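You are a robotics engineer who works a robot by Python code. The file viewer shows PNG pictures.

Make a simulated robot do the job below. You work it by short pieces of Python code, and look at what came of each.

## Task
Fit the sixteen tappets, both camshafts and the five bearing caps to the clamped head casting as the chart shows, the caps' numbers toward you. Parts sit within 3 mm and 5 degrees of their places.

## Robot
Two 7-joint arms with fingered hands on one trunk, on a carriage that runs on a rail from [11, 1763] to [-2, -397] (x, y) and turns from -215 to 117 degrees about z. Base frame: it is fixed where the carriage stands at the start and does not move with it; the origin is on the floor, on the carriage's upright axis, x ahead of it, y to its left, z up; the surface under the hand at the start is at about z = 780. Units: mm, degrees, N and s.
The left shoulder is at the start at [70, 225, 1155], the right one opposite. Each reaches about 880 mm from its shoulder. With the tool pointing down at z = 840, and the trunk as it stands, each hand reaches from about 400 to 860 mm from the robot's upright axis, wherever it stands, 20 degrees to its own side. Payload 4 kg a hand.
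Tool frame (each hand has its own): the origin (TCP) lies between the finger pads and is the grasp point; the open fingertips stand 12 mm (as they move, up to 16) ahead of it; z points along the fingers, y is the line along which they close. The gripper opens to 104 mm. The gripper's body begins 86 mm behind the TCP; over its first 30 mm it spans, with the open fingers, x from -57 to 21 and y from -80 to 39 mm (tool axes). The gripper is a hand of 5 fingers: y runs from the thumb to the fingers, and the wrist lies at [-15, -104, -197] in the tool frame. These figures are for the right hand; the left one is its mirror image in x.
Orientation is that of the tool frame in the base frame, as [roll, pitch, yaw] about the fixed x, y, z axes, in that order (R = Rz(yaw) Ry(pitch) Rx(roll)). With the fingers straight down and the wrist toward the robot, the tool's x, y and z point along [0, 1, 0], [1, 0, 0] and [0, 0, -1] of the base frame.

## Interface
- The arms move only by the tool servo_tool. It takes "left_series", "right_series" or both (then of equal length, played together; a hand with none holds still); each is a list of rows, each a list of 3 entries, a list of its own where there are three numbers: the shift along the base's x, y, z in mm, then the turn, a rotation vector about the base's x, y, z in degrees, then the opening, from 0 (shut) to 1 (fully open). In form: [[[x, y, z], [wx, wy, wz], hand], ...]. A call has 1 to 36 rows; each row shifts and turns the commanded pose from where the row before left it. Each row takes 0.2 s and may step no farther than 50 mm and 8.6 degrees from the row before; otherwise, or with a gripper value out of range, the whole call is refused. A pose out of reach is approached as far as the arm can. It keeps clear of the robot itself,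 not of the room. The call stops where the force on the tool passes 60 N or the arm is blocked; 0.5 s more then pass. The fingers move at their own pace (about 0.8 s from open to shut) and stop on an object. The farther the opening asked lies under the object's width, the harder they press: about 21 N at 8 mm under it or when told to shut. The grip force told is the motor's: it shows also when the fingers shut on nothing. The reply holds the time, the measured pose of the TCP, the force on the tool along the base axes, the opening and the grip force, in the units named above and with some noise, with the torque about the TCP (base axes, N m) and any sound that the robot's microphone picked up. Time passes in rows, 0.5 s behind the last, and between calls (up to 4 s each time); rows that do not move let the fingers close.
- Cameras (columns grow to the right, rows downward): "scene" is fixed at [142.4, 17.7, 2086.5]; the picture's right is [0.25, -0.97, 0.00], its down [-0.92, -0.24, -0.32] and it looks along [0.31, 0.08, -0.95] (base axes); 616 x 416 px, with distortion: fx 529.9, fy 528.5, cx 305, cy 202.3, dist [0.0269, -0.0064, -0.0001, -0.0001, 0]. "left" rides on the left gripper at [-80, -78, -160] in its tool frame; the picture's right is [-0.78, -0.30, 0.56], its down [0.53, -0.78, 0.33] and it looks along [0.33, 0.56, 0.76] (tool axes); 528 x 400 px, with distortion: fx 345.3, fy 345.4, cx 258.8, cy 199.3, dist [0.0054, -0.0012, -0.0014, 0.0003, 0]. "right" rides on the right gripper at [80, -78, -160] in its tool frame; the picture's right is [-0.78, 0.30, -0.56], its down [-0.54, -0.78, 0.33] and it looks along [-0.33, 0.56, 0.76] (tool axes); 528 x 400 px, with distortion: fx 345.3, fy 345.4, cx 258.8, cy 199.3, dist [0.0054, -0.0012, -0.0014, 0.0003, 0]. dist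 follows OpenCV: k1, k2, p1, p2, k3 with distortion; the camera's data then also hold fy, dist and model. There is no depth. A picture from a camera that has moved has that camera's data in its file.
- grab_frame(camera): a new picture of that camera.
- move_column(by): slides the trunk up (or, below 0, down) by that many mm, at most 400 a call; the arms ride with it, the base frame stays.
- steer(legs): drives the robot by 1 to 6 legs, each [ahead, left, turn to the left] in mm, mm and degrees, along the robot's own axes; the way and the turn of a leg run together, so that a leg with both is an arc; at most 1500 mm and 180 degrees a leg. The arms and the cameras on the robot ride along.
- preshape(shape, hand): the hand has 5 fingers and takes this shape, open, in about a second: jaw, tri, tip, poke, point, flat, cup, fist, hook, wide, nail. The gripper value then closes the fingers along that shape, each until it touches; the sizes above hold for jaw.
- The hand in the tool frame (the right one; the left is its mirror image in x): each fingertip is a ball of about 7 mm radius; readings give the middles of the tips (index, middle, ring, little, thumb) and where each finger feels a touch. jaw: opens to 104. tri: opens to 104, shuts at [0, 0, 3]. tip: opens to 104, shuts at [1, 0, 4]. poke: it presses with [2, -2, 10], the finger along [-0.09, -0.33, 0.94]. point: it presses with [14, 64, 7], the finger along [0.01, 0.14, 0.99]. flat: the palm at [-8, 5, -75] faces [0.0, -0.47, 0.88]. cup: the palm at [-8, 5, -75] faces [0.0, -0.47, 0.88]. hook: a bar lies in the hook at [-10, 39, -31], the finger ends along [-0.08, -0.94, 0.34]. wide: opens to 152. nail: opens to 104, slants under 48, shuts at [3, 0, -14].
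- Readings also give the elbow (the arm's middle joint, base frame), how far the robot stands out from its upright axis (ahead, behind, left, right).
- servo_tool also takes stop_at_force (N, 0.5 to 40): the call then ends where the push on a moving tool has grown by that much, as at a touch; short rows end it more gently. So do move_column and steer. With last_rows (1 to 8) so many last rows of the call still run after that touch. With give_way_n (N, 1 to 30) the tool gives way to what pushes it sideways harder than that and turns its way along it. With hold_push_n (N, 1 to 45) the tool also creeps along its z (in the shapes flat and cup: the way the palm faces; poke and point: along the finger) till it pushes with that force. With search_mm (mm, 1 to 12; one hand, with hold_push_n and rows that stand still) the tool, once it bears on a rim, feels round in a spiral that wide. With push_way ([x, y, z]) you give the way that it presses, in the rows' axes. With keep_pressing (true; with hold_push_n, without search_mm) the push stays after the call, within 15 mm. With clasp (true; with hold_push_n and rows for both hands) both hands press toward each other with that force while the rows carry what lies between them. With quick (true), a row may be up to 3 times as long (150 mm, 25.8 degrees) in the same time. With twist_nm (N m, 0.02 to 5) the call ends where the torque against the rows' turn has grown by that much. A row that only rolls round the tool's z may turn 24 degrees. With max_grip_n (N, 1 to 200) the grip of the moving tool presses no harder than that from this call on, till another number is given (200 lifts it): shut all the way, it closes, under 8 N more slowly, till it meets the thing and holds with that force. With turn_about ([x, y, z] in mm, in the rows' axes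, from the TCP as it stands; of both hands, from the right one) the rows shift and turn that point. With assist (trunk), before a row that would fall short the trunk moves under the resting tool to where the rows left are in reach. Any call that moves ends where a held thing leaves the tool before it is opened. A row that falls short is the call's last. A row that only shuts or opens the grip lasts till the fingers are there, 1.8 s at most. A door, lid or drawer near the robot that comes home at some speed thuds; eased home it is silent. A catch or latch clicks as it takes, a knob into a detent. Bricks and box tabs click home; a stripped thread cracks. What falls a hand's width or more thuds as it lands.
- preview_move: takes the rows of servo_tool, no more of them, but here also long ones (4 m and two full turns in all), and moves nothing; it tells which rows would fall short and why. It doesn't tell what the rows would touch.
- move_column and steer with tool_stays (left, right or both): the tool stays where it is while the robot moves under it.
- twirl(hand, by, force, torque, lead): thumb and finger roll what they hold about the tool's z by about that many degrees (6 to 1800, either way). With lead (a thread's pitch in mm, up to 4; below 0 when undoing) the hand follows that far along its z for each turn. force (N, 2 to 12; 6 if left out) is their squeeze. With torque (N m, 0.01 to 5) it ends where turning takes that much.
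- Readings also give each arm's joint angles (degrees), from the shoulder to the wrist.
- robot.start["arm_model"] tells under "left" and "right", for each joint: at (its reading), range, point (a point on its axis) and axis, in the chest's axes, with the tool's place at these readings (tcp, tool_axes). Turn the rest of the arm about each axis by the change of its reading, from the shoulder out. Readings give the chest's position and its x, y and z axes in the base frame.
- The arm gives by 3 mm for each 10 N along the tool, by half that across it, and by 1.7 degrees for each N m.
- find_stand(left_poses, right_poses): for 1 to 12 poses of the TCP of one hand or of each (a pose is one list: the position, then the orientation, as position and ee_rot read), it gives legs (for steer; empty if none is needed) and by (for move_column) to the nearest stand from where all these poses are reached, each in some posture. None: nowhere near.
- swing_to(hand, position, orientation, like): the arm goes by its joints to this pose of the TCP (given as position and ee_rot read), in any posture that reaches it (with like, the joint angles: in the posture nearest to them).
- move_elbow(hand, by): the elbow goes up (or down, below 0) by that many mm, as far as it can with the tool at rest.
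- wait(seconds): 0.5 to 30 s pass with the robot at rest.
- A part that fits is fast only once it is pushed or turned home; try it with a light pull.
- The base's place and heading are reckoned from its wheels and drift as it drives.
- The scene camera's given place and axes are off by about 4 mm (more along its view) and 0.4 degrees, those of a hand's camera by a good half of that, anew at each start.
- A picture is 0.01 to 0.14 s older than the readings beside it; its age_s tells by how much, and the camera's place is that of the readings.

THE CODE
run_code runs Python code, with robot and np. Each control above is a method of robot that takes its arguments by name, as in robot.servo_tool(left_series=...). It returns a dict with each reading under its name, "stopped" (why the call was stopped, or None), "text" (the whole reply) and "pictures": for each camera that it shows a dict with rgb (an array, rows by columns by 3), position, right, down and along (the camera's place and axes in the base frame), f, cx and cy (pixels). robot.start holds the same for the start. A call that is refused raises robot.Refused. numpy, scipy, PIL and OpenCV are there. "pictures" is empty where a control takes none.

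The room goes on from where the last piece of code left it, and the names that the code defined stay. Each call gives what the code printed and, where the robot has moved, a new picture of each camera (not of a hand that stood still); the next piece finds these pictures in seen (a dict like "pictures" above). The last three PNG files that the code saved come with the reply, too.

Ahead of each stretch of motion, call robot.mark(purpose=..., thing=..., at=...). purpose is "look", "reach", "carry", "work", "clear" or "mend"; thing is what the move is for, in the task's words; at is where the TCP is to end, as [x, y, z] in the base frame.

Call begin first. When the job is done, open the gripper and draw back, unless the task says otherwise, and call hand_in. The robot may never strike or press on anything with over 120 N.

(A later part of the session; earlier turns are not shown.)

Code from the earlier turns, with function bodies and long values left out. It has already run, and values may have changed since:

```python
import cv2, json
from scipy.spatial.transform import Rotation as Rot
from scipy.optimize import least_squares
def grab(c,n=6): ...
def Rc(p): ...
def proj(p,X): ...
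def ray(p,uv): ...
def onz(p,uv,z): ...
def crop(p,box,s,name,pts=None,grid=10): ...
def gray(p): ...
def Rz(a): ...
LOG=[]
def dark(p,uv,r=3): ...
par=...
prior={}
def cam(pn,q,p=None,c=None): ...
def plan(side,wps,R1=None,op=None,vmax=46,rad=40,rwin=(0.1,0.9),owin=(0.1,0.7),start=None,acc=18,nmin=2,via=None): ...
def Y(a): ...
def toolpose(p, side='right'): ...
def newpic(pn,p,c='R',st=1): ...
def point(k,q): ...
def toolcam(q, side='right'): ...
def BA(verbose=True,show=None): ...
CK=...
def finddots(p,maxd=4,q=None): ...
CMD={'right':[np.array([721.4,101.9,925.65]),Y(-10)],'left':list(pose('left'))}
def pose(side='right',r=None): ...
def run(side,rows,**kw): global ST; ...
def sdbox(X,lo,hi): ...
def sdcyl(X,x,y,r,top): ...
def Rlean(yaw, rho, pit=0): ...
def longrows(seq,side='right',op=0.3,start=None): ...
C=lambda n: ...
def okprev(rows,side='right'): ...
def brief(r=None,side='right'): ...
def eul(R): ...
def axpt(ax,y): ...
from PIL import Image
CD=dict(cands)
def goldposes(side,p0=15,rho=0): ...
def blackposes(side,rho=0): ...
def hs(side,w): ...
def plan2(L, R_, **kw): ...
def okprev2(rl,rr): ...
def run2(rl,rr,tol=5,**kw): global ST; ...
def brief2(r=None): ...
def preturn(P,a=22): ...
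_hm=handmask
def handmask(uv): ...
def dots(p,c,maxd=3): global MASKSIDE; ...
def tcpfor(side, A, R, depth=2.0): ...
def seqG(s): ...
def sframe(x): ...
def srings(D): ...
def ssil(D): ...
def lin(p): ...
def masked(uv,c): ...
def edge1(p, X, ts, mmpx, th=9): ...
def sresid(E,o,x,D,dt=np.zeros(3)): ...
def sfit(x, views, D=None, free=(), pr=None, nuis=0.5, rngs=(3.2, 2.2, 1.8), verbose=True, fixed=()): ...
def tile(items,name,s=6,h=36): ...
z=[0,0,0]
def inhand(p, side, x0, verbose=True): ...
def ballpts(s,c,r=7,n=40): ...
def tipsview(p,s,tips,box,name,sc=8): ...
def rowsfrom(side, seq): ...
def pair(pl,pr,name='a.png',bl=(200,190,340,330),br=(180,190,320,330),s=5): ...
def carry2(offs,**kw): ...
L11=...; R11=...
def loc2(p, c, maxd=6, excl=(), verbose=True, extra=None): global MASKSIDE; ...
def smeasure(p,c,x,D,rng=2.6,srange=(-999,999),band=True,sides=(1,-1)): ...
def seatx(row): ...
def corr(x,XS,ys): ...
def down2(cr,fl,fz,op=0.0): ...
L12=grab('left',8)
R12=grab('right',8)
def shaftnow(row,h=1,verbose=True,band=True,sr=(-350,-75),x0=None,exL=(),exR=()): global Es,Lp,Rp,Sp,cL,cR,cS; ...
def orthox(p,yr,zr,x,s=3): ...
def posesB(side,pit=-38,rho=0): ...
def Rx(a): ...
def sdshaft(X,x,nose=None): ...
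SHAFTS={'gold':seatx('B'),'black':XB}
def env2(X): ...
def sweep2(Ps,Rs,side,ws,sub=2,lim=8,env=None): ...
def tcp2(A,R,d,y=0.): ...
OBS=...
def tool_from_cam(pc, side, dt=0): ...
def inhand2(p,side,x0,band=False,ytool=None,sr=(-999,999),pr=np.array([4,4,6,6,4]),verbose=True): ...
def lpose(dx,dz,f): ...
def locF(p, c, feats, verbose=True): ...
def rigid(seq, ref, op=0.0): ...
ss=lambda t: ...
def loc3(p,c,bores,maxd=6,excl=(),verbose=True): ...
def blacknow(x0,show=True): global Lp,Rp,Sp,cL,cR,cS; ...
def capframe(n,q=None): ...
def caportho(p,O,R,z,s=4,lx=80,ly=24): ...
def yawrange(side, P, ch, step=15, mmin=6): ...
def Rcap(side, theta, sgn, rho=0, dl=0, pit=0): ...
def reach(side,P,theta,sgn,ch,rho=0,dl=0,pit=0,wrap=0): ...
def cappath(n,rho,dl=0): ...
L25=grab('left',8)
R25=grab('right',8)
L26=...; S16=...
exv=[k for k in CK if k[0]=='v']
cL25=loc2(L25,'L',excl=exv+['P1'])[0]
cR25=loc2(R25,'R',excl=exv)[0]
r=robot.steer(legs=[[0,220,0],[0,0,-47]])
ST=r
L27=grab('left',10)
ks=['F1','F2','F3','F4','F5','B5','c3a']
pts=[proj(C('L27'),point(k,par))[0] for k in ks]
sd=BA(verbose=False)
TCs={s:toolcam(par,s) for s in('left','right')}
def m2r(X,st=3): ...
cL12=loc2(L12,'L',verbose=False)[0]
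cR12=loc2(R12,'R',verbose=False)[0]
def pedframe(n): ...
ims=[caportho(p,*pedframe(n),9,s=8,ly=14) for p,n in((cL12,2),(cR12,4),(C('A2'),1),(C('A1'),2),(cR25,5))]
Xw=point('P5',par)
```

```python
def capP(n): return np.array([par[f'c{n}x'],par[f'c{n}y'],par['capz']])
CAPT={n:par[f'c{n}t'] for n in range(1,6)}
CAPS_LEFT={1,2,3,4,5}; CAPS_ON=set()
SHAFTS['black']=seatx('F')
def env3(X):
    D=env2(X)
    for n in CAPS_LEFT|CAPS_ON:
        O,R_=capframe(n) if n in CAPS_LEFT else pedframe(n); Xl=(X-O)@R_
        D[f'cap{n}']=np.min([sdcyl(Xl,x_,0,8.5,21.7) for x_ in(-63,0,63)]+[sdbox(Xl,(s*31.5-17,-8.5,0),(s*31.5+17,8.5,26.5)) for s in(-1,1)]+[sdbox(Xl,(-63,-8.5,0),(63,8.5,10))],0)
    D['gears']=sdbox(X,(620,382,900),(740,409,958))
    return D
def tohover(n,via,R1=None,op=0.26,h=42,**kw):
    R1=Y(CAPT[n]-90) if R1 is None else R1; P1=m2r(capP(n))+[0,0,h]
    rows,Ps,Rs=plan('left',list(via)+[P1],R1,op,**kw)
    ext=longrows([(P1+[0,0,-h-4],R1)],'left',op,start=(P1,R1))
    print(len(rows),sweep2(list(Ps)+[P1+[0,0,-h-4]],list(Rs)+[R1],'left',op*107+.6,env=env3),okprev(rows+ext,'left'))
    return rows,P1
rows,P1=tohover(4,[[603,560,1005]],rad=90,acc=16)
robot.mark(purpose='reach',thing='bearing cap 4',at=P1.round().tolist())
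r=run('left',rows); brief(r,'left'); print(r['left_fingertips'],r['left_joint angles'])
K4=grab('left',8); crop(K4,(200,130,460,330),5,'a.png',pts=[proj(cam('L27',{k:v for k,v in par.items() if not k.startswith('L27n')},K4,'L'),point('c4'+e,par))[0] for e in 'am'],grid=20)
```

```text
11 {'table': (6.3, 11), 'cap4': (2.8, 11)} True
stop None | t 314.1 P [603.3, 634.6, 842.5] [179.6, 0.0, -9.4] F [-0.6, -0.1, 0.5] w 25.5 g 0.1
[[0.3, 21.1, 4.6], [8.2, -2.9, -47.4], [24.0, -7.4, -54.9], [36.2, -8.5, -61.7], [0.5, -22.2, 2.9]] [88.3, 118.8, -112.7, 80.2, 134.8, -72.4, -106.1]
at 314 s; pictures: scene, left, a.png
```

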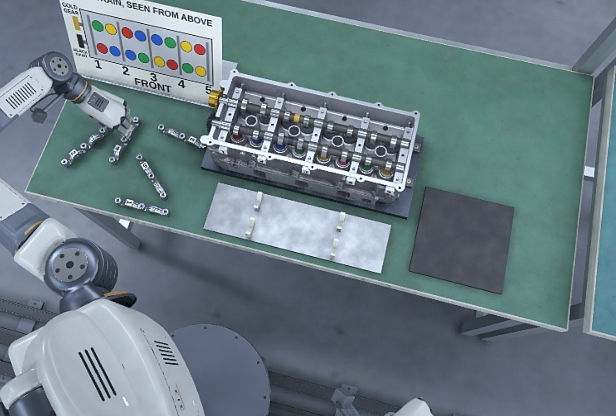

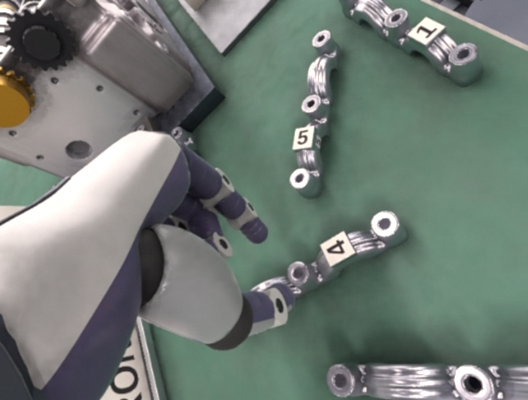

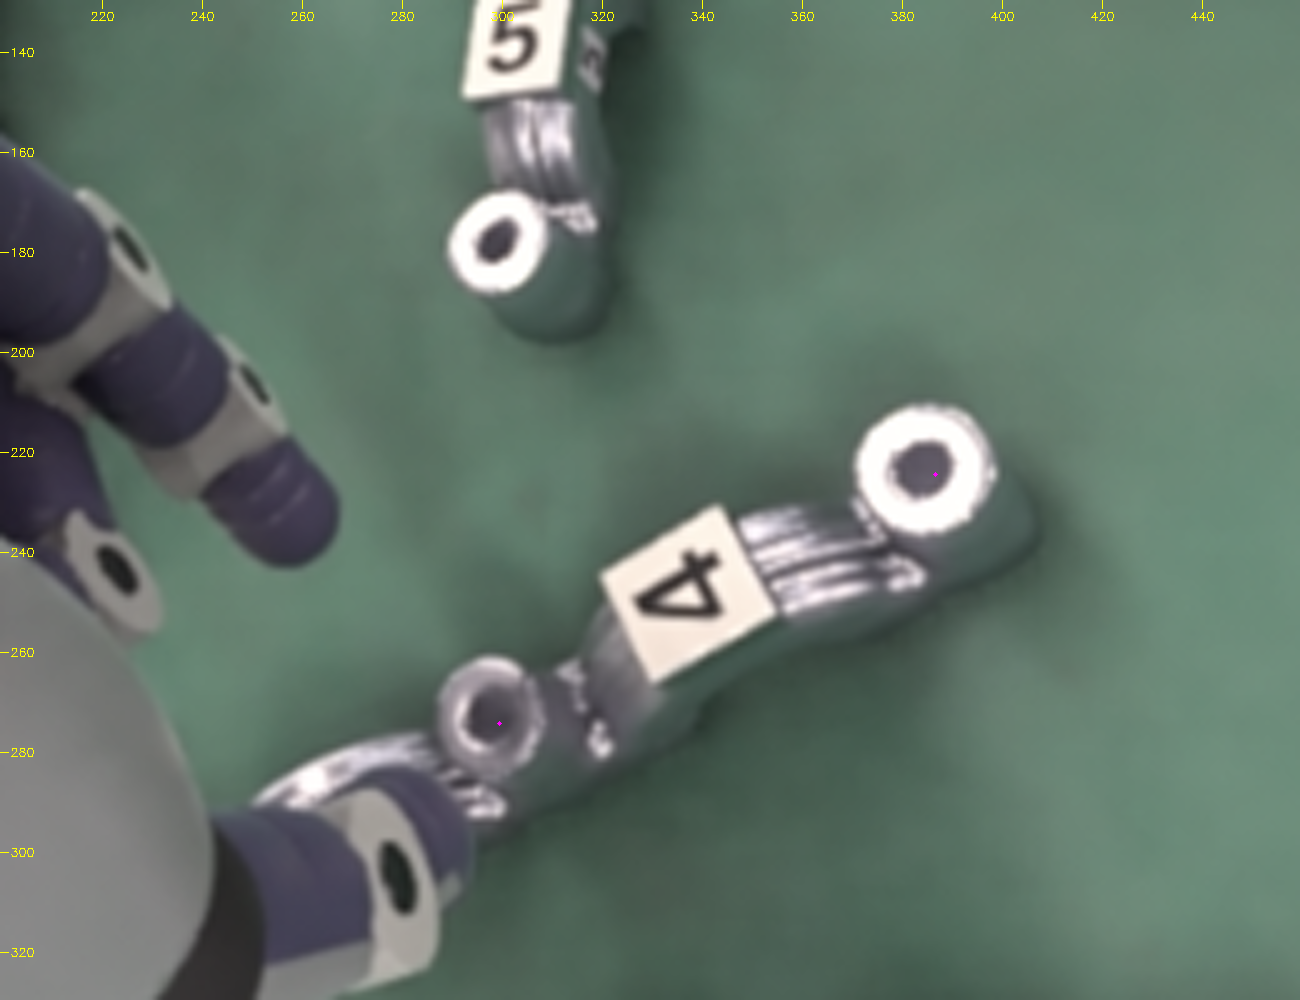

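```python
import inspect
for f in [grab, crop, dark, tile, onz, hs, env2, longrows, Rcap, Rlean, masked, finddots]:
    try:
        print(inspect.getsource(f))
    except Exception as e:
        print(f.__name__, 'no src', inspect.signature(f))
print(TCs['left'])
print({k:round(float(v),2) for k,v in par.items() if not any(ch in k for ch in ['n0','n1','n2','n3','n4','n5'])})
from PIL import Image
pl=robot.grab_frame(camera='left'); ps=robot.grab_frame(camera='scene')
print(type(pl), pl.keys())
```

```text
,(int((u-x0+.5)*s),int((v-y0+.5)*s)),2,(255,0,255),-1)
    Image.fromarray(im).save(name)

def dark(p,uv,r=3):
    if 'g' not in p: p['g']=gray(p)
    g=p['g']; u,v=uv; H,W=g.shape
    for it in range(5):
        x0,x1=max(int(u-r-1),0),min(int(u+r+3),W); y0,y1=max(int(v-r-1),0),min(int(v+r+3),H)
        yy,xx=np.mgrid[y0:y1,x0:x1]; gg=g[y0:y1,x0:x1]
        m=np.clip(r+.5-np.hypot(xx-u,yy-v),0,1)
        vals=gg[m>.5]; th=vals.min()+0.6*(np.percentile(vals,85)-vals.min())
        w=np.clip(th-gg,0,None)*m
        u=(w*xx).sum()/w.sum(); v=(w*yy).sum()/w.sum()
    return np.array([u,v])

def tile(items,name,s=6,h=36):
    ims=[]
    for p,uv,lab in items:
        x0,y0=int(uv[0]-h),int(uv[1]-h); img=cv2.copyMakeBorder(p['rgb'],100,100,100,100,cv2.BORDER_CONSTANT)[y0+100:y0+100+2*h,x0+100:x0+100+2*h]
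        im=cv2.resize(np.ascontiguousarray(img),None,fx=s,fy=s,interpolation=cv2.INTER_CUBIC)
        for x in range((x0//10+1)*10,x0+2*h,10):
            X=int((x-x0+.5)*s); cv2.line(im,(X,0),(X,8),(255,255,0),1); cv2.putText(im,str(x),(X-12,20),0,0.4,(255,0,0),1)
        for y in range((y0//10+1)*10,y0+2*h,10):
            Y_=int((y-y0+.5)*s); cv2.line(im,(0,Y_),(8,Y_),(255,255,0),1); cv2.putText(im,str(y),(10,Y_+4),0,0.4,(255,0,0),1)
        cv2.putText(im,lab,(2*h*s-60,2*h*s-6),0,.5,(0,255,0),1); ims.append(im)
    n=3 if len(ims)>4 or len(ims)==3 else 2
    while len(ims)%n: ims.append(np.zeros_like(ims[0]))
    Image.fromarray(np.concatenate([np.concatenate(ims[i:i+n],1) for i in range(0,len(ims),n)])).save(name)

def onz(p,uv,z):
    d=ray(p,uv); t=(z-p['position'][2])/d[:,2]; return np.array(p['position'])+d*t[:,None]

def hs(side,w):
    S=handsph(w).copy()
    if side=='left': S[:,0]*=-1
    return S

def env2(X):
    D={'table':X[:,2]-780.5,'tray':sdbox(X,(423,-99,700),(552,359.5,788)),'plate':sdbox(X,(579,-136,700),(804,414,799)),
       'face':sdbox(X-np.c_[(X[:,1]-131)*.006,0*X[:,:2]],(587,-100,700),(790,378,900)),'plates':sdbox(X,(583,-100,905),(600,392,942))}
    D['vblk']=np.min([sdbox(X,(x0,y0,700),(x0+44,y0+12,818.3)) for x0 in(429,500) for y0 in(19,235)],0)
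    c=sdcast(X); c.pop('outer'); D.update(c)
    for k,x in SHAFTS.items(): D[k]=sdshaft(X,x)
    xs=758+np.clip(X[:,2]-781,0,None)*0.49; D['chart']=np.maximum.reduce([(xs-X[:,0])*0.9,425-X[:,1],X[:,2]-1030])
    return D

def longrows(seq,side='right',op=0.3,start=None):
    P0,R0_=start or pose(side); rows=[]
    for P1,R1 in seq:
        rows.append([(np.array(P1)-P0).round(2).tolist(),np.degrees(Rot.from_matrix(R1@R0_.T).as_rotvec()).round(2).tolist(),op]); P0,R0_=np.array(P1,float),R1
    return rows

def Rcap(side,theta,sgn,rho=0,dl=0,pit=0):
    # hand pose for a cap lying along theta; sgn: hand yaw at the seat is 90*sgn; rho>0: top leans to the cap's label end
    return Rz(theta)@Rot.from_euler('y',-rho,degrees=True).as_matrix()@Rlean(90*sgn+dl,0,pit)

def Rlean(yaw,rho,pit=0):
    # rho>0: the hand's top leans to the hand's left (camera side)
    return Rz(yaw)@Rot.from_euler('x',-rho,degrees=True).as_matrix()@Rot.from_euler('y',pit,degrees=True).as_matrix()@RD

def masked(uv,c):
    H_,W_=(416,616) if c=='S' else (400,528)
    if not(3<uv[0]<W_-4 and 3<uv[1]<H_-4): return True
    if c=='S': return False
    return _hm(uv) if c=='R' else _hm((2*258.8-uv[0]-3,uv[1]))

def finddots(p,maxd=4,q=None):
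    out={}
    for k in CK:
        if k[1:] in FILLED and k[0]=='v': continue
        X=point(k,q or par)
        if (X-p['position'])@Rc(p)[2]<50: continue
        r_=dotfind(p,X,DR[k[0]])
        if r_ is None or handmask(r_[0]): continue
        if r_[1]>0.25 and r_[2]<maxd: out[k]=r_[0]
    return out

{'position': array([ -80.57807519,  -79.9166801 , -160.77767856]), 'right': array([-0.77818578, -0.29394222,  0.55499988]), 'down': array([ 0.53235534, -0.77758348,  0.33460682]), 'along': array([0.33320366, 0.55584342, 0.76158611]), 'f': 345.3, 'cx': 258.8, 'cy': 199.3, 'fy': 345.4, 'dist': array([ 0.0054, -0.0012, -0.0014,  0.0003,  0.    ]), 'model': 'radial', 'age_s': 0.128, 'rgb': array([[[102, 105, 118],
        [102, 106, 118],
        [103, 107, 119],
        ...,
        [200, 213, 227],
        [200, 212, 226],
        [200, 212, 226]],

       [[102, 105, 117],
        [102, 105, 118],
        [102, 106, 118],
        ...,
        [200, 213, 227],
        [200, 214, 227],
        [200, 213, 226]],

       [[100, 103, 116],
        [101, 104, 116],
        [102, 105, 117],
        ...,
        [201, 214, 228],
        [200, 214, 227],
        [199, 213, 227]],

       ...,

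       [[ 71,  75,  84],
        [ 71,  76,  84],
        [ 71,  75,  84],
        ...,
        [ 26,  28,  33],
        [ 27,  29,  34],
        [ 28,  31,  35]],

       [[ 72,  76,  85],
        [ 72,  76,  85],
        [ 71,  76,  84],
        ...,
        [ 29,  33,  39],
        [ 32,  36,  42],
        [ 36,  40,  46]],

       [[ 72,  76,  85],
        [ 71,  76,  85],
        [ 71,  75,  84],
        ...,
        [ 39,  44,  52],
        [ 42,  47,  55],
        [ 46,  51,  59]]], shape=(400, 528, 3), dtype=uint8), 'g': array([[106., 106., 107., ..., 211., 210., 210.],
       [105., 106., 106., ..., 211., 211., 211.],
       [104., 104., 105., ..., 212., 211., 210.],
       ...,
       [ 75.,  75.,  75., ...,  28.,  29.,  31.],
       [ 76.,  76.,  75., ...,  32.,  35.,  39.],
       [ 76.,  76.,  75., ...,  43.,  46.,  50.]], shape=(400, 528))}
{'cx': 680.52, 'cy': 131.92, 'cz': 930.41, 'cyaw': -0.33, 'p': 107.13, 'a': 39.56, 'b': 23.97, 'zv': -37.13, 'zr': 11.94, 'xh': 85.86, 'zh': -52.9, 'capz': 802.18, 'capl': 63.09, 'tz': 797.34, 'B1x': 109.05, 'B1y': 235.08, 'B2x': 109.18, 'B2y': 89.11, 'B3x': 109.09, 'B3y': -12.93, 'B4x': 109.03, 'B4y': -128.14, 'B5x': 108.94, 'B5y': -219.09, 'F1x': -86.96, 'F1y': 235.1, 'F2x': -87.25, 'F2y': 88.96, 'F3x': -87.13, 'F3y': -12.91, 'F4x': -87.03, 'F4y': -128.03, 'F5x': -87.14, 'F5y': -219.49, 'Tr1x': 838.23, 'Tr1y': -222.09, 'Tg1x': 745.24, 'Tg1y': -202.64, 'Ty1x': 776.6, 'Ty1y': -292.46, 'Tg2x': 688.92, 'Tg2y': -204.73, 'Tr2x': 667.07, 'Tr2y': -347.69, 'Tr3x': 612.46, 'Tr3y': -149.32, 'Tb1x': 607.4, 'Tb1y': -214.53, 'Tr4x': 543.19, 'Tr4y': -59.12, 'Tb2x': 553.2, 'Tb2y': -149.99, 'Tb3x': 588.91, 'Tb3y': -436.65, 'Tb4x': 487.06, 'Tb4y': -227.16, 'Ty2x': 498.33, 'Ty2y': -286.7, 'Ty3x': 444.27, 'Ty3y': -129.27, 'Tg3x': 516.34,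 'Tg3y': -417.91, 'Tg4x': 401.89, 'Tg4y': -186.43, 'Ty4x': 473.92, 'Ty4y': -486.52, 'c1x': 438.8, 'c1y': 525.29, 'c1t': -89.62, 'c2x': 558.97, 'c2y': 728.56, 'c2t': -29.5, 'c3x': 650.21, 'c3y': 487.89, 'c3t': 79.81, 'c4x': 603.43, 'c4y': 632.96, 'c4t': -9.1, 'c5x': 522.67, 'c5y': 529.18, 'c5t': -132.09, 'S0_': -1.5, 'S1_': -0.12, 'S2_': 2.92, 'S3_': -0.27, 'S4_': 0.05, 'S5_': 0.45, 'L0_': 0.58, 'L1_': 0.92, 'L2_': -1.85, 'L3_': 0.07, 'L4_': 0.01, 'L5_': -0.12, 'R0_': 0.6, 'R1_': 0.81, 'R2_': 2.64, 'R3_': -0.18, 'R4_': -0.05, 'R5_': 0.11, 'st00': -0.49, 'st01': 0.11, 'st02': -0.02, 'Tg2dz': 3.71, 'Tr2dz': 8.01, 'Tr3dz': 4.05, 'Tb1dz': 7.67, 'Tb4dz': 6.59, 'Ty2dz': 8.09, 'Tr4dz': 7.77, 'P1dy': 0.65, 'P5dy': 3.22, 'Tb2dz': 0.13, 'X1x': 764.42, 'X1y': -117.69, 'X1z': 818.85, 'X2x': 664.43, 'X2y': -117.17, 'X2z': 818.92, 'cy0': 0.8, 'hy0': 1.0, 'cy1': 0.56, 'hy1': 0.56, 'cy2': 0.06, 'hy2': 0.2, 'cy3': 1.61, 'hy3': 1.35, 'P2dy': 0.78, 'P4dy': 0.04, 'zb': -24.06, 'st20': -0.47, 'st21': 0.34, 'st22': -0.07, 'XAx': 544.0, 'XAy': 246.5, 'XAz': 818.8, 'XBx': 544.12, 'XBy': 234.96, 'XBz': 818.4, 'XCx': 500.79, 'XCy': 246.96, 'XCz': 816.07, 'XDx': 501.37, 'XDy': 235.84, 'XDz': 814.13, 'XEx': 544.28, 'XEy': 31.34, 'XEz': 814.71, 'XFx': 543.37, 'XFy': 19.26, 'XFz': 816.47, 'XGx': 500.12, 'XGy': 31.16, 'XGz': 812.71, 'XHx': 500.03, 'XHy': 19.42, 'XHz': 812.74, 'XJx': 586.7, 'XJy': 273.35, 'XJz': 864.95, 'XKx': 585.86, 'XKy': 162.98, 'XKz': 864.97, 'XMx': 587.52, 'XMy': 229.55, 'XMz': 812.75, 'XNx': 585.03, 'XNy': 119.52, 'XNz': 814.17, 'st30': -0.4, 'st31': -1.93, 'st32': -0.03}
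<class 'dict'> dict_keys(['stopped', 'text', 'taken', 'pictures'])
at 314 s; pictures: none, as the robot has not moved
```

```python
pl=pl['pictures']['left']; ps=ps['pictures']['scene']
Image.fromarray(cv2.resize(pl['rgb'],None,fx=2,fy=2,interpolation=cv2.INTER_CUBIC)).save('a.png')
Image.fromarray(cv2.resize(ps['rgb'],None,fx=2,fy=2,interpolation=cv2.INTER_CUBIC)).save('b.png')
print(ST['text'])
```

```text
time: 314.1
left_position: [603.3, 634.6, 842.5]
left_ee_rot: [179.6, 0.0, -9.4]
left_contact_force: [-0.6, -0.1, 0.5]
left_ft_torque: [0.0, 0.02, 0.0]
left_grip_width: 25.5
left_grasp_force: 0.1
left_shape: tip
left_fingertips: [[0.3, 21.1, 4.6], [8.2, -2.9, -47.4], [24.0, -7.4, -54.9], [36.2, -8.5, -61.7], [0.5, -22.2, 2.9]]
left_joint angles: [88.3, 118.8, -112.7, 80.2, 134.8, -72.4, -106.1]
left_elbow: [343.2, 752.5, 1164.1]
right_position: [121.6, -162.4, 1039.6]
right_ee_rot: [-179.9, 0.1, 42.8]
right_contact_force: [-0.5, 0.1, 0.7]
right_ft_torque: [-0.01, 0.01, -0.01]
right_grip_width: 31.0
right_grasp_force: 0.1
right_shape: tip
right_fingertips: [[0.0, 21.8, 4.0], [-9.3, -4.4, -46.9], [-25.1, -7.0, -55.1], [-36.2, -7.4, -61.8], [0.1, -22.0, 2.7]]
right_joint angles: [115.0, 72.0, -102.6, 135.7, -110.1, 76.1, -113.8]
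right_elbow: [-273.5, -161.6, 1219.2]
left joints allow a turn about the tool's z of: [100.0, -110.0]
trunk travel left (down, up): [-665.0, 275.0]
robot x, y, heading: [2.2, 336.7, -47.2]
stands out: [787.0, 1292.0, 1210.0, 742.0]
chest position: [2.8, 338.3, 1170.1]
chest axes: [[0.675, -0.7378, -0.0001], [0.7378, 0.675, -0.0001], [0.0001, 0.0, 1.0]]
at 314 s; pictures: a.png, b.png
```

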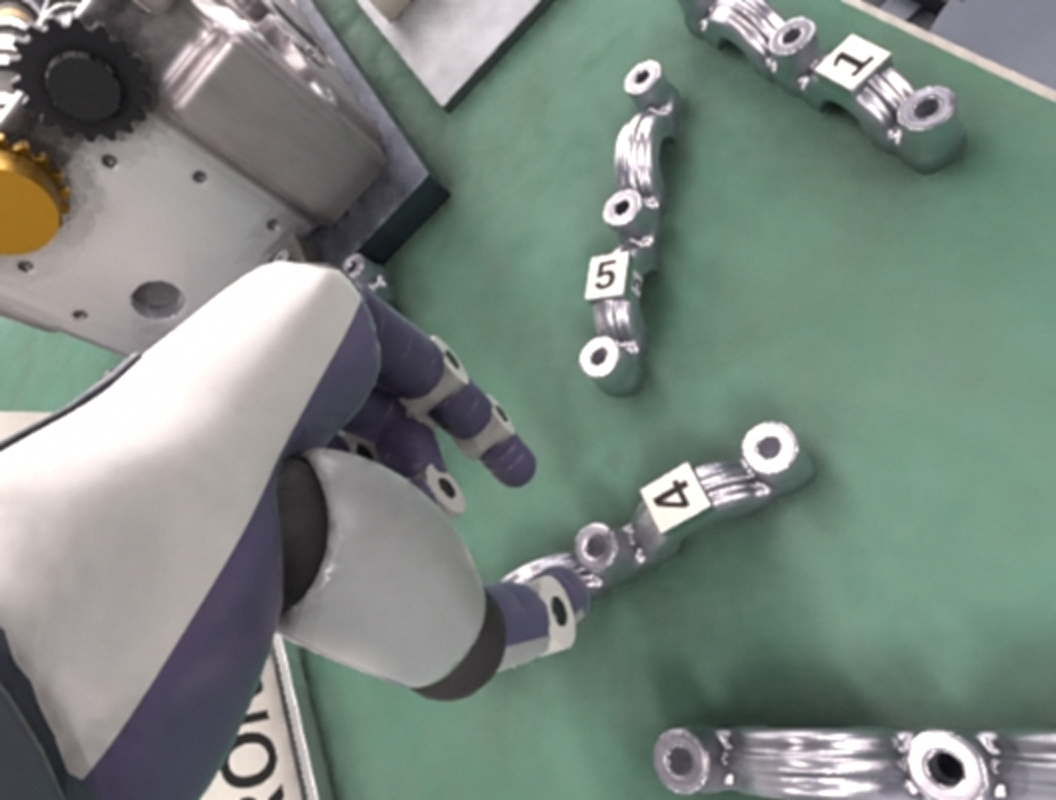

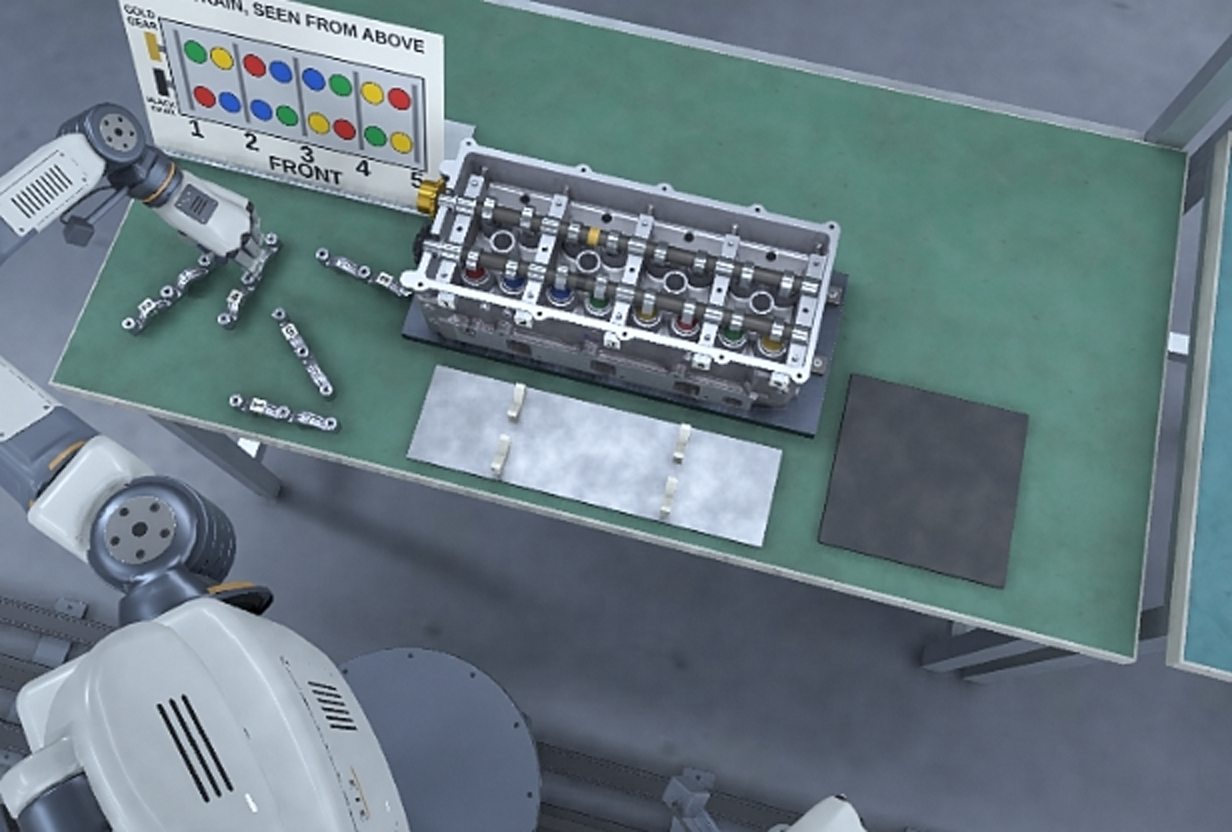

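```python
K4=grab('left',8)
pc=cam(None,par,K4,'L'); 
Pt,Rt=tool_from_cam(pc,'left'); print(Pt.round(2),eul(Rt))
ua=dark(K4,(384.3,223.2),5); um=dark(K4,(297.8,272.7),4); print(ua,um)
for zz in(801,802.2,803.5):
    A=onz(pc,np.array([[384.3,223.2],[297.8,272.7]]),zz); d=A[1]-A[0]
    print(zz,A.round(1),np.linalg.norm(d).round(1),np.degrees(np.arctan2(d[1],d[0])).round(1),((A[1]-Pt)@Rt).round(1))
print(ST['left_fingertips'])
tile([(K4,(384,223),'a'),(K4,(298,272),'m'),(K4,(337,248),'lab')],'a.png',s=7,h=26)
```

```text
[603.7  634.94 843.63] [179.56, 0.05, -9.37]
[383.13327568 222.46329258] [296.58571548 273.34483753]
801 [[541.7 643.2 801. ]
 [604.3 633.2 801. ]] 63.4 -9.1 [ 0.9  1.3 42.6]
802.2 [[541.6 643.7 802.2]
 [603.9 633.8 802.2]] 63.0 -9.1 [ 0.4  0.8 41.4]
803.5 [[541.6 644.3 803.5]
 [603.4 634.4 803.5]] 62.6 -9.1 [-0.1  0.3 40.1]
[[0.3, 21.1, 4.6], [8.2, -2.9, -47.4], [24.0, -7.4, -54.9], [36.2, -8.5, -61.7], [0.5, -22.2, 2.9]]
at 314 s; pictures: a.png
```

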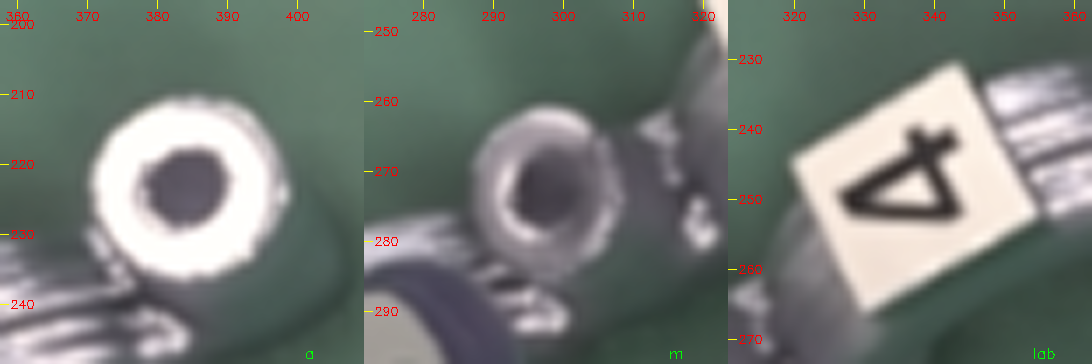

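```python
P0,R0=pose('left')
P1=P0+R0@np.array([0,1.2,0])+[0,0,-44.4]
robot.mark(purpose='reach',thing='bearing cap 4',at=P1.round(1).tolist())
rows,Ps,Rs=plan('left',[P1],R0,0.26,vmax=20,acc=10)
rows+= [[z,z,0.0]]
print(len(rows))
r=run('left',rows,max_grip_n=12); brief(r,'left'); print(r['left_fingertips'])
G4=grab('left',8)
Image.fromarray(cv2.resize(G4['rgb'],None,fx=2,fy=2,interpolation=cv2.INTER_CUBIC)).save('a.png')
```

```text
5
stop None | t 317.2 P [602.7, 632.7, 799.4] [179.7, 0.2, -9.3] F [-0.9, -0.4, 0.0] w 8.8 g 12.2
   * left_touch [[-4.4, 6.7, 4.6], None, None, None, [-1.0, -8.9, 2.6]]
[[-4.6, 10.8, 5.1], [8.3, -2.6, -55.7], [24.1, -6.0, -64.2], [36.3, -7.1, -68.6], [0.3, -13.5, 2.7]]
at 317 s; pictures: scene, left, a.png
```

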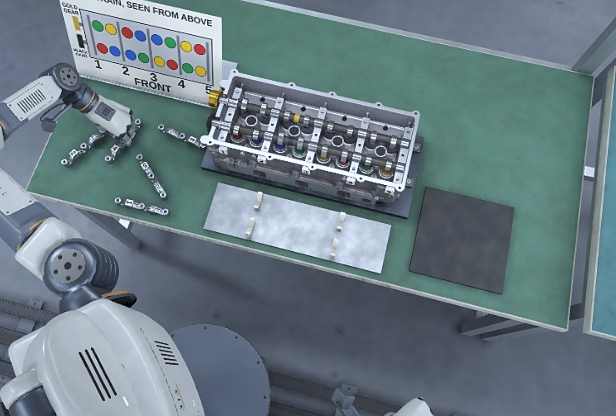

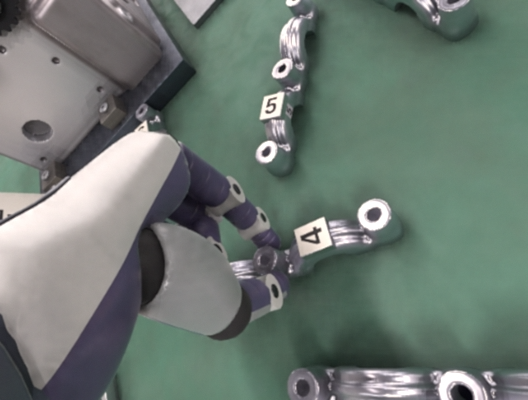

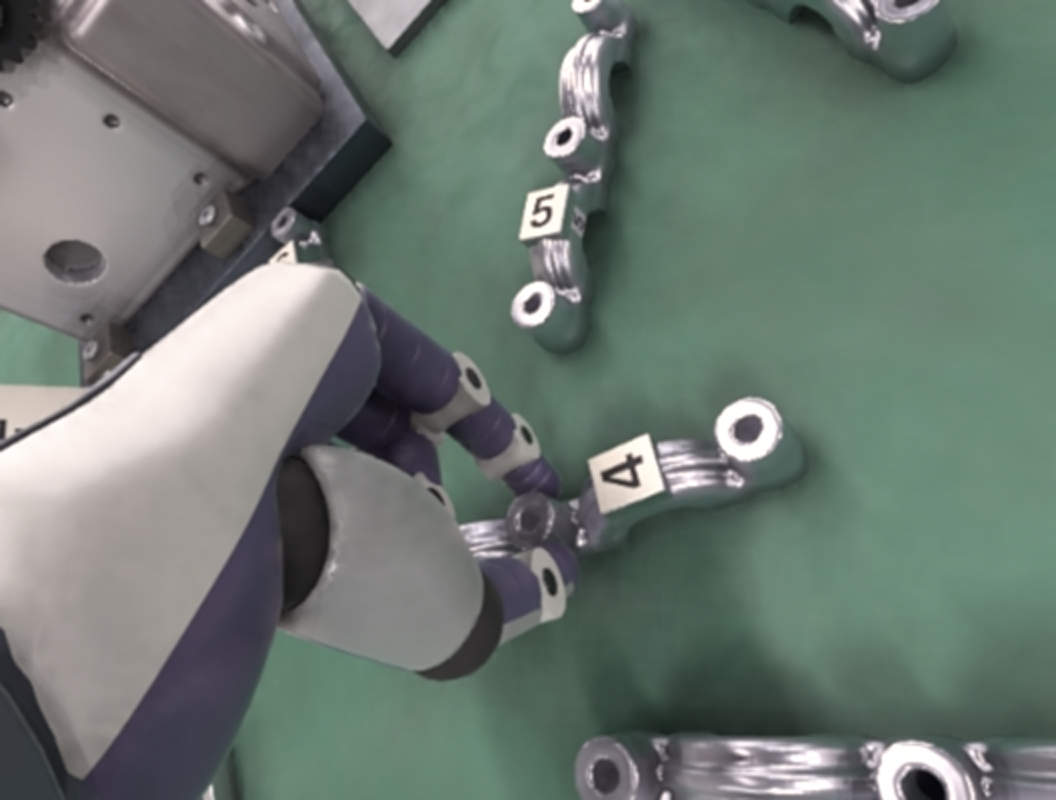

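```python
tile([(G4,(374,214),'a'),(G4,(266,260),'m'),(G4,(313,237),'lab')],'a.png',s=7,h=26)
pc=cam(None,par,G4,'L'); Pt,Rt=tool_from_cam(pc,'left'); print(Pt.round(2),eul(Rt))
A=onz(pc,np.array([[374.2,214.2],[266.3,259.6]]),802.2); d=A[1]-A[0]
print(A.round(1),np.linalg.norm(d).round(1),np.degrees(np.arctan2(d[1],d[0])).round(1),((A-Pt)@Rt).round(1))
```

```text
[601.45 633.13 799.84] [179.59, -0.05, -9.4]
[[539.3 653.7 802.2]
 [599.  634.7 802.2]] 62.7 -17.6 [[-64.7 -10.1  -2.5]
 [ -2.7  -1.2  -2.4]]
at 317 s; pictures: a.png
```

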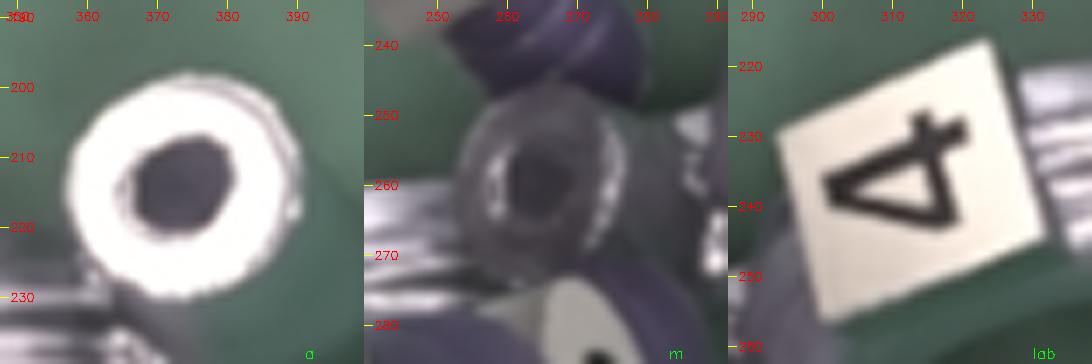

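```python
r=robot.wait(seconds=1.0); ST=r; brief(r,'left'); print(r['left_fingertips'])
G4b=grab('left',8)
def hole(p,uv,r=7): 
    p.setdefault('g',gray(p)); return dark(p,uv,r)
for p in(G4,G4b): print(hole(p,(374,214),9).round(2),hole(p,(265,259),5).round(2))
Image.fromarray(cv2.resize(G4b['rgb'][130:350,170:430],None,fx=4,fy=4,interpolation=cv2.INTER_CUBIC)).save('a.png')
```

```text
stop None | t 318.2 P [602.7, 632.8, 799.2] [179.7, 0.0, -9.4] F [0.2, 0.5, -1.0] w 9.2 g 12.2
   * left_mean force [0.19, 0.08, 0.35]
   * left_touch [[-1.7, 5.8, 3.6], None, None, None, [-1.1, -9.8, 3.2]]
   * right_mean force [-0.45, -0.06, -0.12]
[[-0.7, 11.3, 4.2], [8.1, -2.0, -58.6], [25.3, -5.5, -65.0], [38.0, -4.8, -70.7], [-0.8, -14.9, 3.2]]
[373.37 214.08] [264.8 260. ]
[380.81 228.52] [262.84 262.13]
at 318 s; pictures: scene, a.png
```

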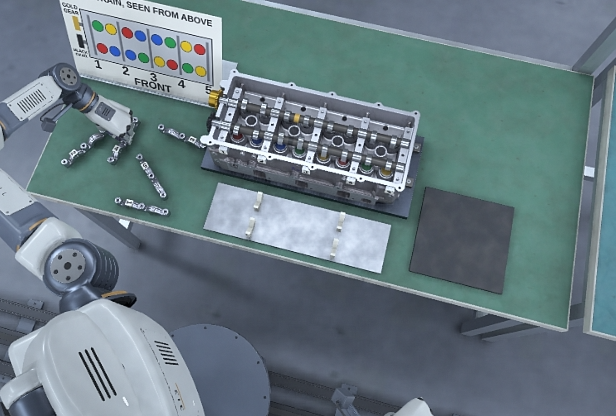

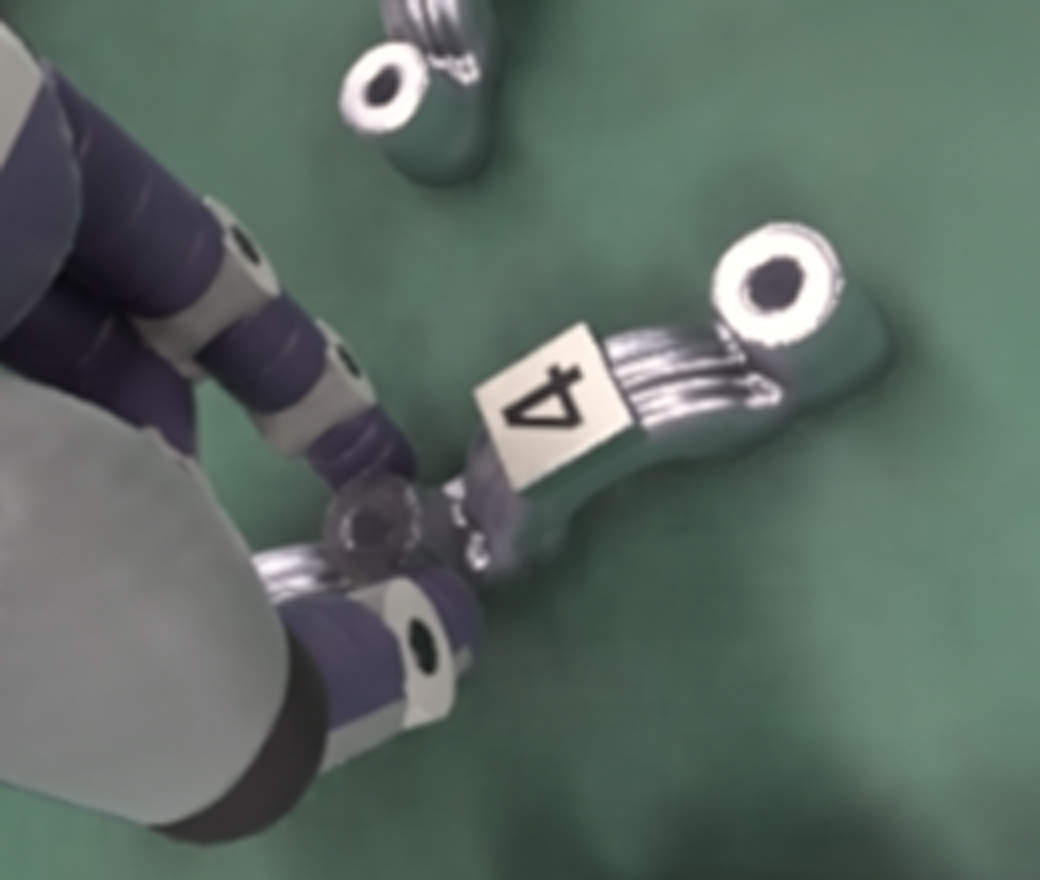

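```python
def inhand(p,ua,um,ztool=None,verbose=True):
    p.setdefault('g',gray(p)); a=dark(p,ua,9); m=dark(p,um,5)
    tc=TCs['left']; da=ray(tc,a[None])[0]; dm=ray(tc,m[None])[0]
    return a,m,da,dm
for i in range(3):
    r=robot.wait(seconds=0.5); ST=r; print(r['time'],r['left_fingertips'][0],r['left_fingertips'][4],r['left_grip_width'],r['left_grasp_force'])
    p=grab('left',3); p['g']=gray(p); print(dark(p,(364,201),9).round(2),dark(p,(262,261),5).round(2))
G4c=p
pc=cam(None,par,G4c,'L'); Pt,Rt=tool_from_cam(pc,'left'); print(Pt.round(2),eul(Rt))
A=onz(pc,np.array([dark(p,(364,201),9),dark(p,(262,261),5)+[1,0]]),802.2); d=A[1]-A[0]
print(A.round(1),np.linalg.norm(d).round(1),np.degrees(np.arctan2(d[1],d[0])).round(1),((A-Pt)@Rt).round(1))
```

```text
318.7 [-0.7, 11.3, 4.2] [-0.8, -14.9, 3.2] 9.2 11.7
[363.39 200.53] [262.7  262.19]
319.2 [-0.7, 11.3, 4.2] [-0.8, -14.9, 3.2] 9.2 12.1
[363.41 200.53] [262.65 262.04]
319.7 [-0.7, 11.3, 4.2] [-0.8, -14.9, 3.2] 9.2 12.0
[363.4  200.52] [262.75 262.19]
[601.48 633.19 799.69] [179.6, -0.03, -9.46]
[[538.9 644.7 802.2]
 [601.1 635.1 802.2]] 62.9 -8.8 [[-63.6  -1.   -2.5]
 [ -0.7  -1.8  -2.5]]
at 320 s; pictures: scene
```

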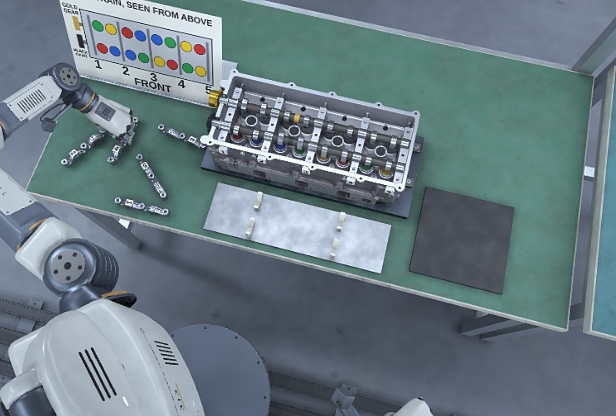

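```python
IH={}
def setinhand(n,p,ua,um,ztop=802.2):
    p['g']=gray(p); a=dark(p,ua,9); m=dark(p,um,5)+[1,0]
    pc=cam(None,par,p,'L'); Pt,Rt=tool_from_cam(pc,'left')
    A=onz(pc,np.array([a,m]),ztop); T=(A-Pt)@Rt; d=T[1]-T[0]
    ex=d/np.linalg.norm(d); ez=Rt.T@[0,0,1.]; ez-=ex*(ex@ez); ez/=np.linalg.norm(ez); Rcp=np.c_[ex,np.cross(ez,ex),ez]
    O=T[1]-21.7*ez
    IH[n]=dict(O=O,R=Rcp,a=a,m=m,p=p,T=T); print('cap in tool',T.round(2),'len',np.linalg.norm(d).round(1),'yaw',np.degrees(np.arctan2(d[1],d[0])).round(2)); return IH[n]
def seatpose(n,h=0):
    O,Rp=pedframe(n); ih=IH[n]; Rt=Rp@ih['R'].T; return O+[0,0,h]-Rt@ih['O'],Rt
CS=np.array([[x,0,zz,8.5] for x in np.linspace(-63,63,13) for zz in(8.5,18)])
def capsweep(n,Ps,Rs,lim=15):
    ih=IH[n]; S=ih['O']+CS[:,:3]@ih['R'].T; worst={}
    for i in range(len(Ps)-1):
        for t in(.5,1):
            P_=Ps[i]*(1-t)+Ps[i+1]*t; R_=Rot.from_rotvec(t*Rot.from_matrix(Rs[i+1]@Rs[i].T).as_rotvec()).as_matrix()@Rs[i]
            for k,v in env3(P_+S@R_.T).items():
                if k==f'cap{n}': continue
                m=float((v-8.5).min())
                if m<worst.get(k,(1e9,))[0]: worst[k]=(round(m,1),i)
    return {k:v for k,v in worst.items() if v[0]<lim}
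setinhand(4,G4c,(364,201),(262,261))
Ph,Rh=seatpose(4,30); print(Ph,eul(Rh))
P0,R0=pose('left'); print(P0, eul(R0))
P1=m2r(Ph)
rows,Ps,Rs=plan('left',[P0+[0,0,70],np.array([630,540,1012.]),np.array([P1[0],P1[1]+25,1012]),P1],Rh,0.0,vmax=46,rad=50,acc=12,rwin=(0.1,0.7))
print(len(rows),capsweep(4,Ps,Rs),sweep2(Ps,Rs,'left',12,env=env3))
print(okprev(rows+longrows([(P1+[0,0,-32],Rh)],'left',0.0,start=(P1,Rh)),'left'))
print(np.round(Ps))
Pd,Rd=seatpose(4,0); print(sweep2([Ph,Pd],[Rh,Rd],'left',28,env=env3,sub=4))
```

```text
cap in tool [[-63.64  -1.04  -2.55]
 [ -0.73  -1.8   -2.52]] len 62.9 yaw -0.69
[680.6065639   23.00094763 979.60253684] [179.6, -0.03, -1.02]
[603.2742223  634.05594628 799.77607907] [180.0, 0.0, -9.09]
21 {'table': (4.0, 0)} {'cap4': (-4.2, 0)}
True
[[ 603.  634.  800.]
 [ 603.  634.  808.]
 [ 603.  634.  827.]
 [ 604.  630.  857.]
 [ 609.  615.  896.]
 [ 615.  593.  933.]
 [ 622.  569.  968.]
 [ 629.  539.  999.]
 [ 634.  499. 1012.]
 [ 639.  455. 1012.]
 [ 643.  412. 1012.]
 [ 648.  369. 1012.]
 [ 652.  326. 1012.]
 [ 657.  282. 1012.]
 [ 661.  239. 1012.]
 [ 666.  196. 1012.]
 [ 670.  153. 1012.]
 [ 675.  110. 1012.]
 [ 679.   69. 1009.]
 [ 681.   42.  998.]
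 [ 681.   29.  985.]
 [ 681.   25.  980.]]
{'gold': (7.2, 0), 'black': (7.8, 0)}
at 320 s; pictures: scene
```

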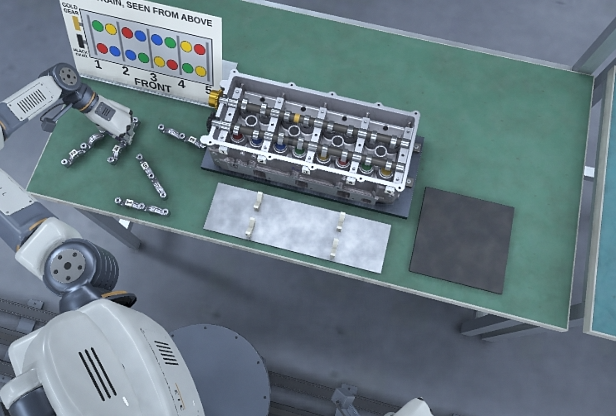

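```python
Rh4=Rz(par['cyaw']+8.8)@R0
robot.mark(purpose='carry',thing='bearing cap 4',at=m2r(seatpose(4)[0]).round(1).tolist())
rows,Ps,Rs=plan('left',[P0+[0,-2,55]],R0,0.0,vmax=30,acc=12)
r=run('left',rows); brief(r,'left'); print(r['left_fingertips'])
p=grab('left',4); p['g']=gray(p); print(dark(p,(364,201),9).round(2),dark(p,(262,261),5).round(2)); L4=p
```

```text
stop None | t 320.8 P [602.0, 630.9, 854.2] [179.7, 0.0, -9.4] F [-0.7, -0.1, -1.2] w 9.2 g 12.0
   * left_touch [[-1.2, 6.8, 4.4], None, None, None, [-1.8, -8.6, 3.2]]
[[-0.7, 11.3, 4.2], [8.1, -2.0, -58.6], [25.3, -5.5, -65.0], [38.0, -4.8, -70.7], [-0.8, -14.9, 3.2]]
[361.7  197.71] [262.72 261.62]
at 321 s; pictures: scene, left
```

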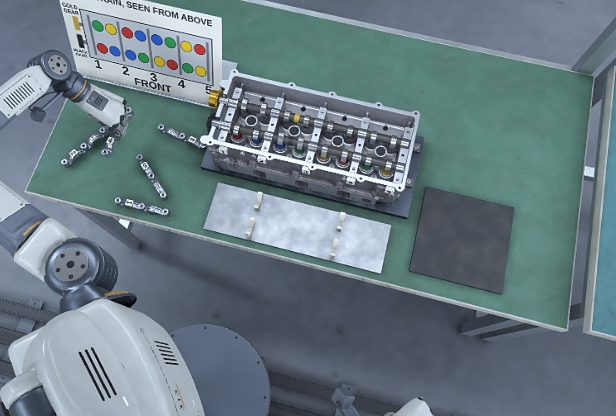

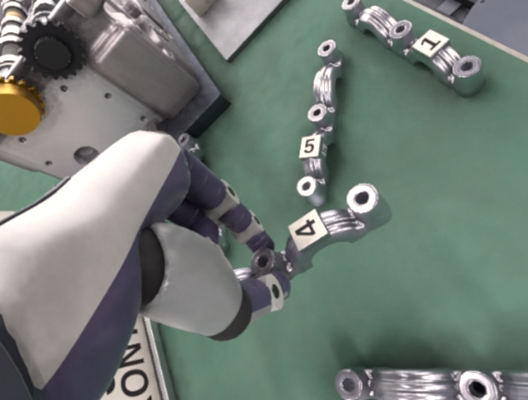

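```python
from scipy.ndimage import map_coordinates, gaussian_filter
tc=TCs['left']
def captemplate(n,corners,zl=26.5):
    ih=IH[n]; p=ih['p']; O,Rcp=ih['O'],ih['R']
    def back(U,h):
        d=ray(tc,np.array(U,float))@Rcp; c=(tc['position']-O)@Rcp; return c+d*((h-c[2])/d[:,2])[:,None]
    Cn=back(corners,zl); print('label corners in cap frame',Cn.round(1).tolist())
    s=np.linspace(-.04,1.04,34); a_,b_=[x.ravel()[:,None] for x in np.meshgrid(s,s)]
    X=Cn[0]*(1-a_)*(1-b_)+Cn[1]*a_*(1-b_)+Cn[2]*a_*b_+Cn[3]*(1-a_)*b_
    U=proj(tc,O+X@Rcp.T); g=gaussian_filter(p['g'],.6); I=map_coordinates(g,[U[:,1],U[:,0]],order=3)
    inner=((a_>.1)&(a_<.9)&(b_>.1)&(b_<.9)).ravel()
    ih.update(X=X,I=I,inner=inner,Xa=back([ih['a']],21.7)[0],Xm=back([ih['m']-[1,0]],21.7)[0],O0=O.copy(),R0=Rcp.copy())
def capfit(n,p,x0=None,pin=15.5,verbose=True,ua=None,um=None):
    ih=IH[n]; p['g']=gray(p); g=gaussian_filter(p['g'],.6); c=ih['O0']+ih['R0']@[0,0,pin]
    a=dark(p,ih['a'] if ua is None else ua,9); a=dark(p,a,9); m=dark(p,ih['m']-[1,0] if um is None else um,5)
    def fr(x):
        R_=ih['R0']@Rot.from_rotvec(np.radians(x[3:6])).as_matrix(); return c+x[:3]-R_@[0,0,pin],R_
    def f(x,ph=1):
        O,R_=fr(x); U=proj(tc,O+np.array([ih['Xa'],ih['Xm']])@R_.T)
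        res=[(U[0]-a)/.25,(U[1]-m)/.5,x[:3]/.4,[x[3]/1.0,x[4]/5,x[5]/5]]
        if ph:
            U=proj(tc,O+ih['X']@R_.T); J=map_coordinates(g,[U[:,1],U[:,0]],order=1); k=ih['inner']
            A=np.polyfit(J[k],ih['I'][k],1); res.append((np.polyval(A,J)-ih['I'])/np.where(k,20,60))
        return np.concatenate(res)
    x=least_squares(f,np.zeros(6) if x0 is None else x0,args=(0,)).x
    s=least_squares(f,x,loss='soft_l1',diff_step=None,x_scale=1,jac='3-point'); x=s.x
    sd=np.sqrt(np.diag(np.linalg.inv(s.jac.T@s.jac)))
    ih['O'],ih['R']=fr(x); ih['x']=x
    if verbose: print('capfit',x.round(2),'sd',sd.round(2),'res',s.fun[:4].round(1),'rms',np.sqrt(np.mean(s.fun[10:][ih['inner']]**2)).round(2),'a',a.round(2),'m',m.round(2))
    return x
tile([(G4c,(309,232),'lab0'),(L4,(309,232),'lab1')],'a.png',s=10,h=26)
```

```text
at 321 s; pictures: a.png
```

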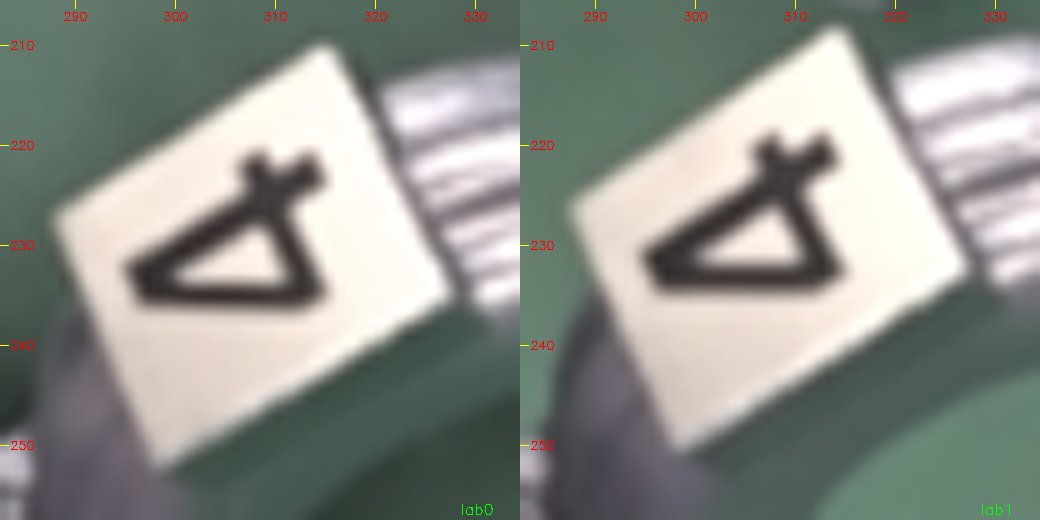

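```python
captemplate(4,[(315.5,209.3),(328.3,235.2),(298.3,252.8),(287.3,227.2)])
capfit(4,G4c); capfit(4,L4)
```

```text
label corners in cap frame [[-40.6, -7.7, 26.5], [-40.6, 8.4, 26.5], [-22.6, 8.2, 26.5], [-22.6, -7.8, 26.5]]
capfit [-0.01  0.01  0.   -0.02  0.04 -0.02] sd [0.16 0.19 0.27 0.43 0.45 0.25] res [ 0. -0.  0. -0.] rms 0.12 a [363.4  200.52] m [262.75 262.19]
capfit [-0.01  0.27  0.06 -0.4  -0.43  1.7 ] sd [0.17 0.22 0.29 0.47 0.48 0.27] res [ 0.4 -0.5  0.1  0.4] rms 0.28 a [361.7  197.71] m [262.72 261.62]
at 321 s; pictures: none, as the robot has not moved
```

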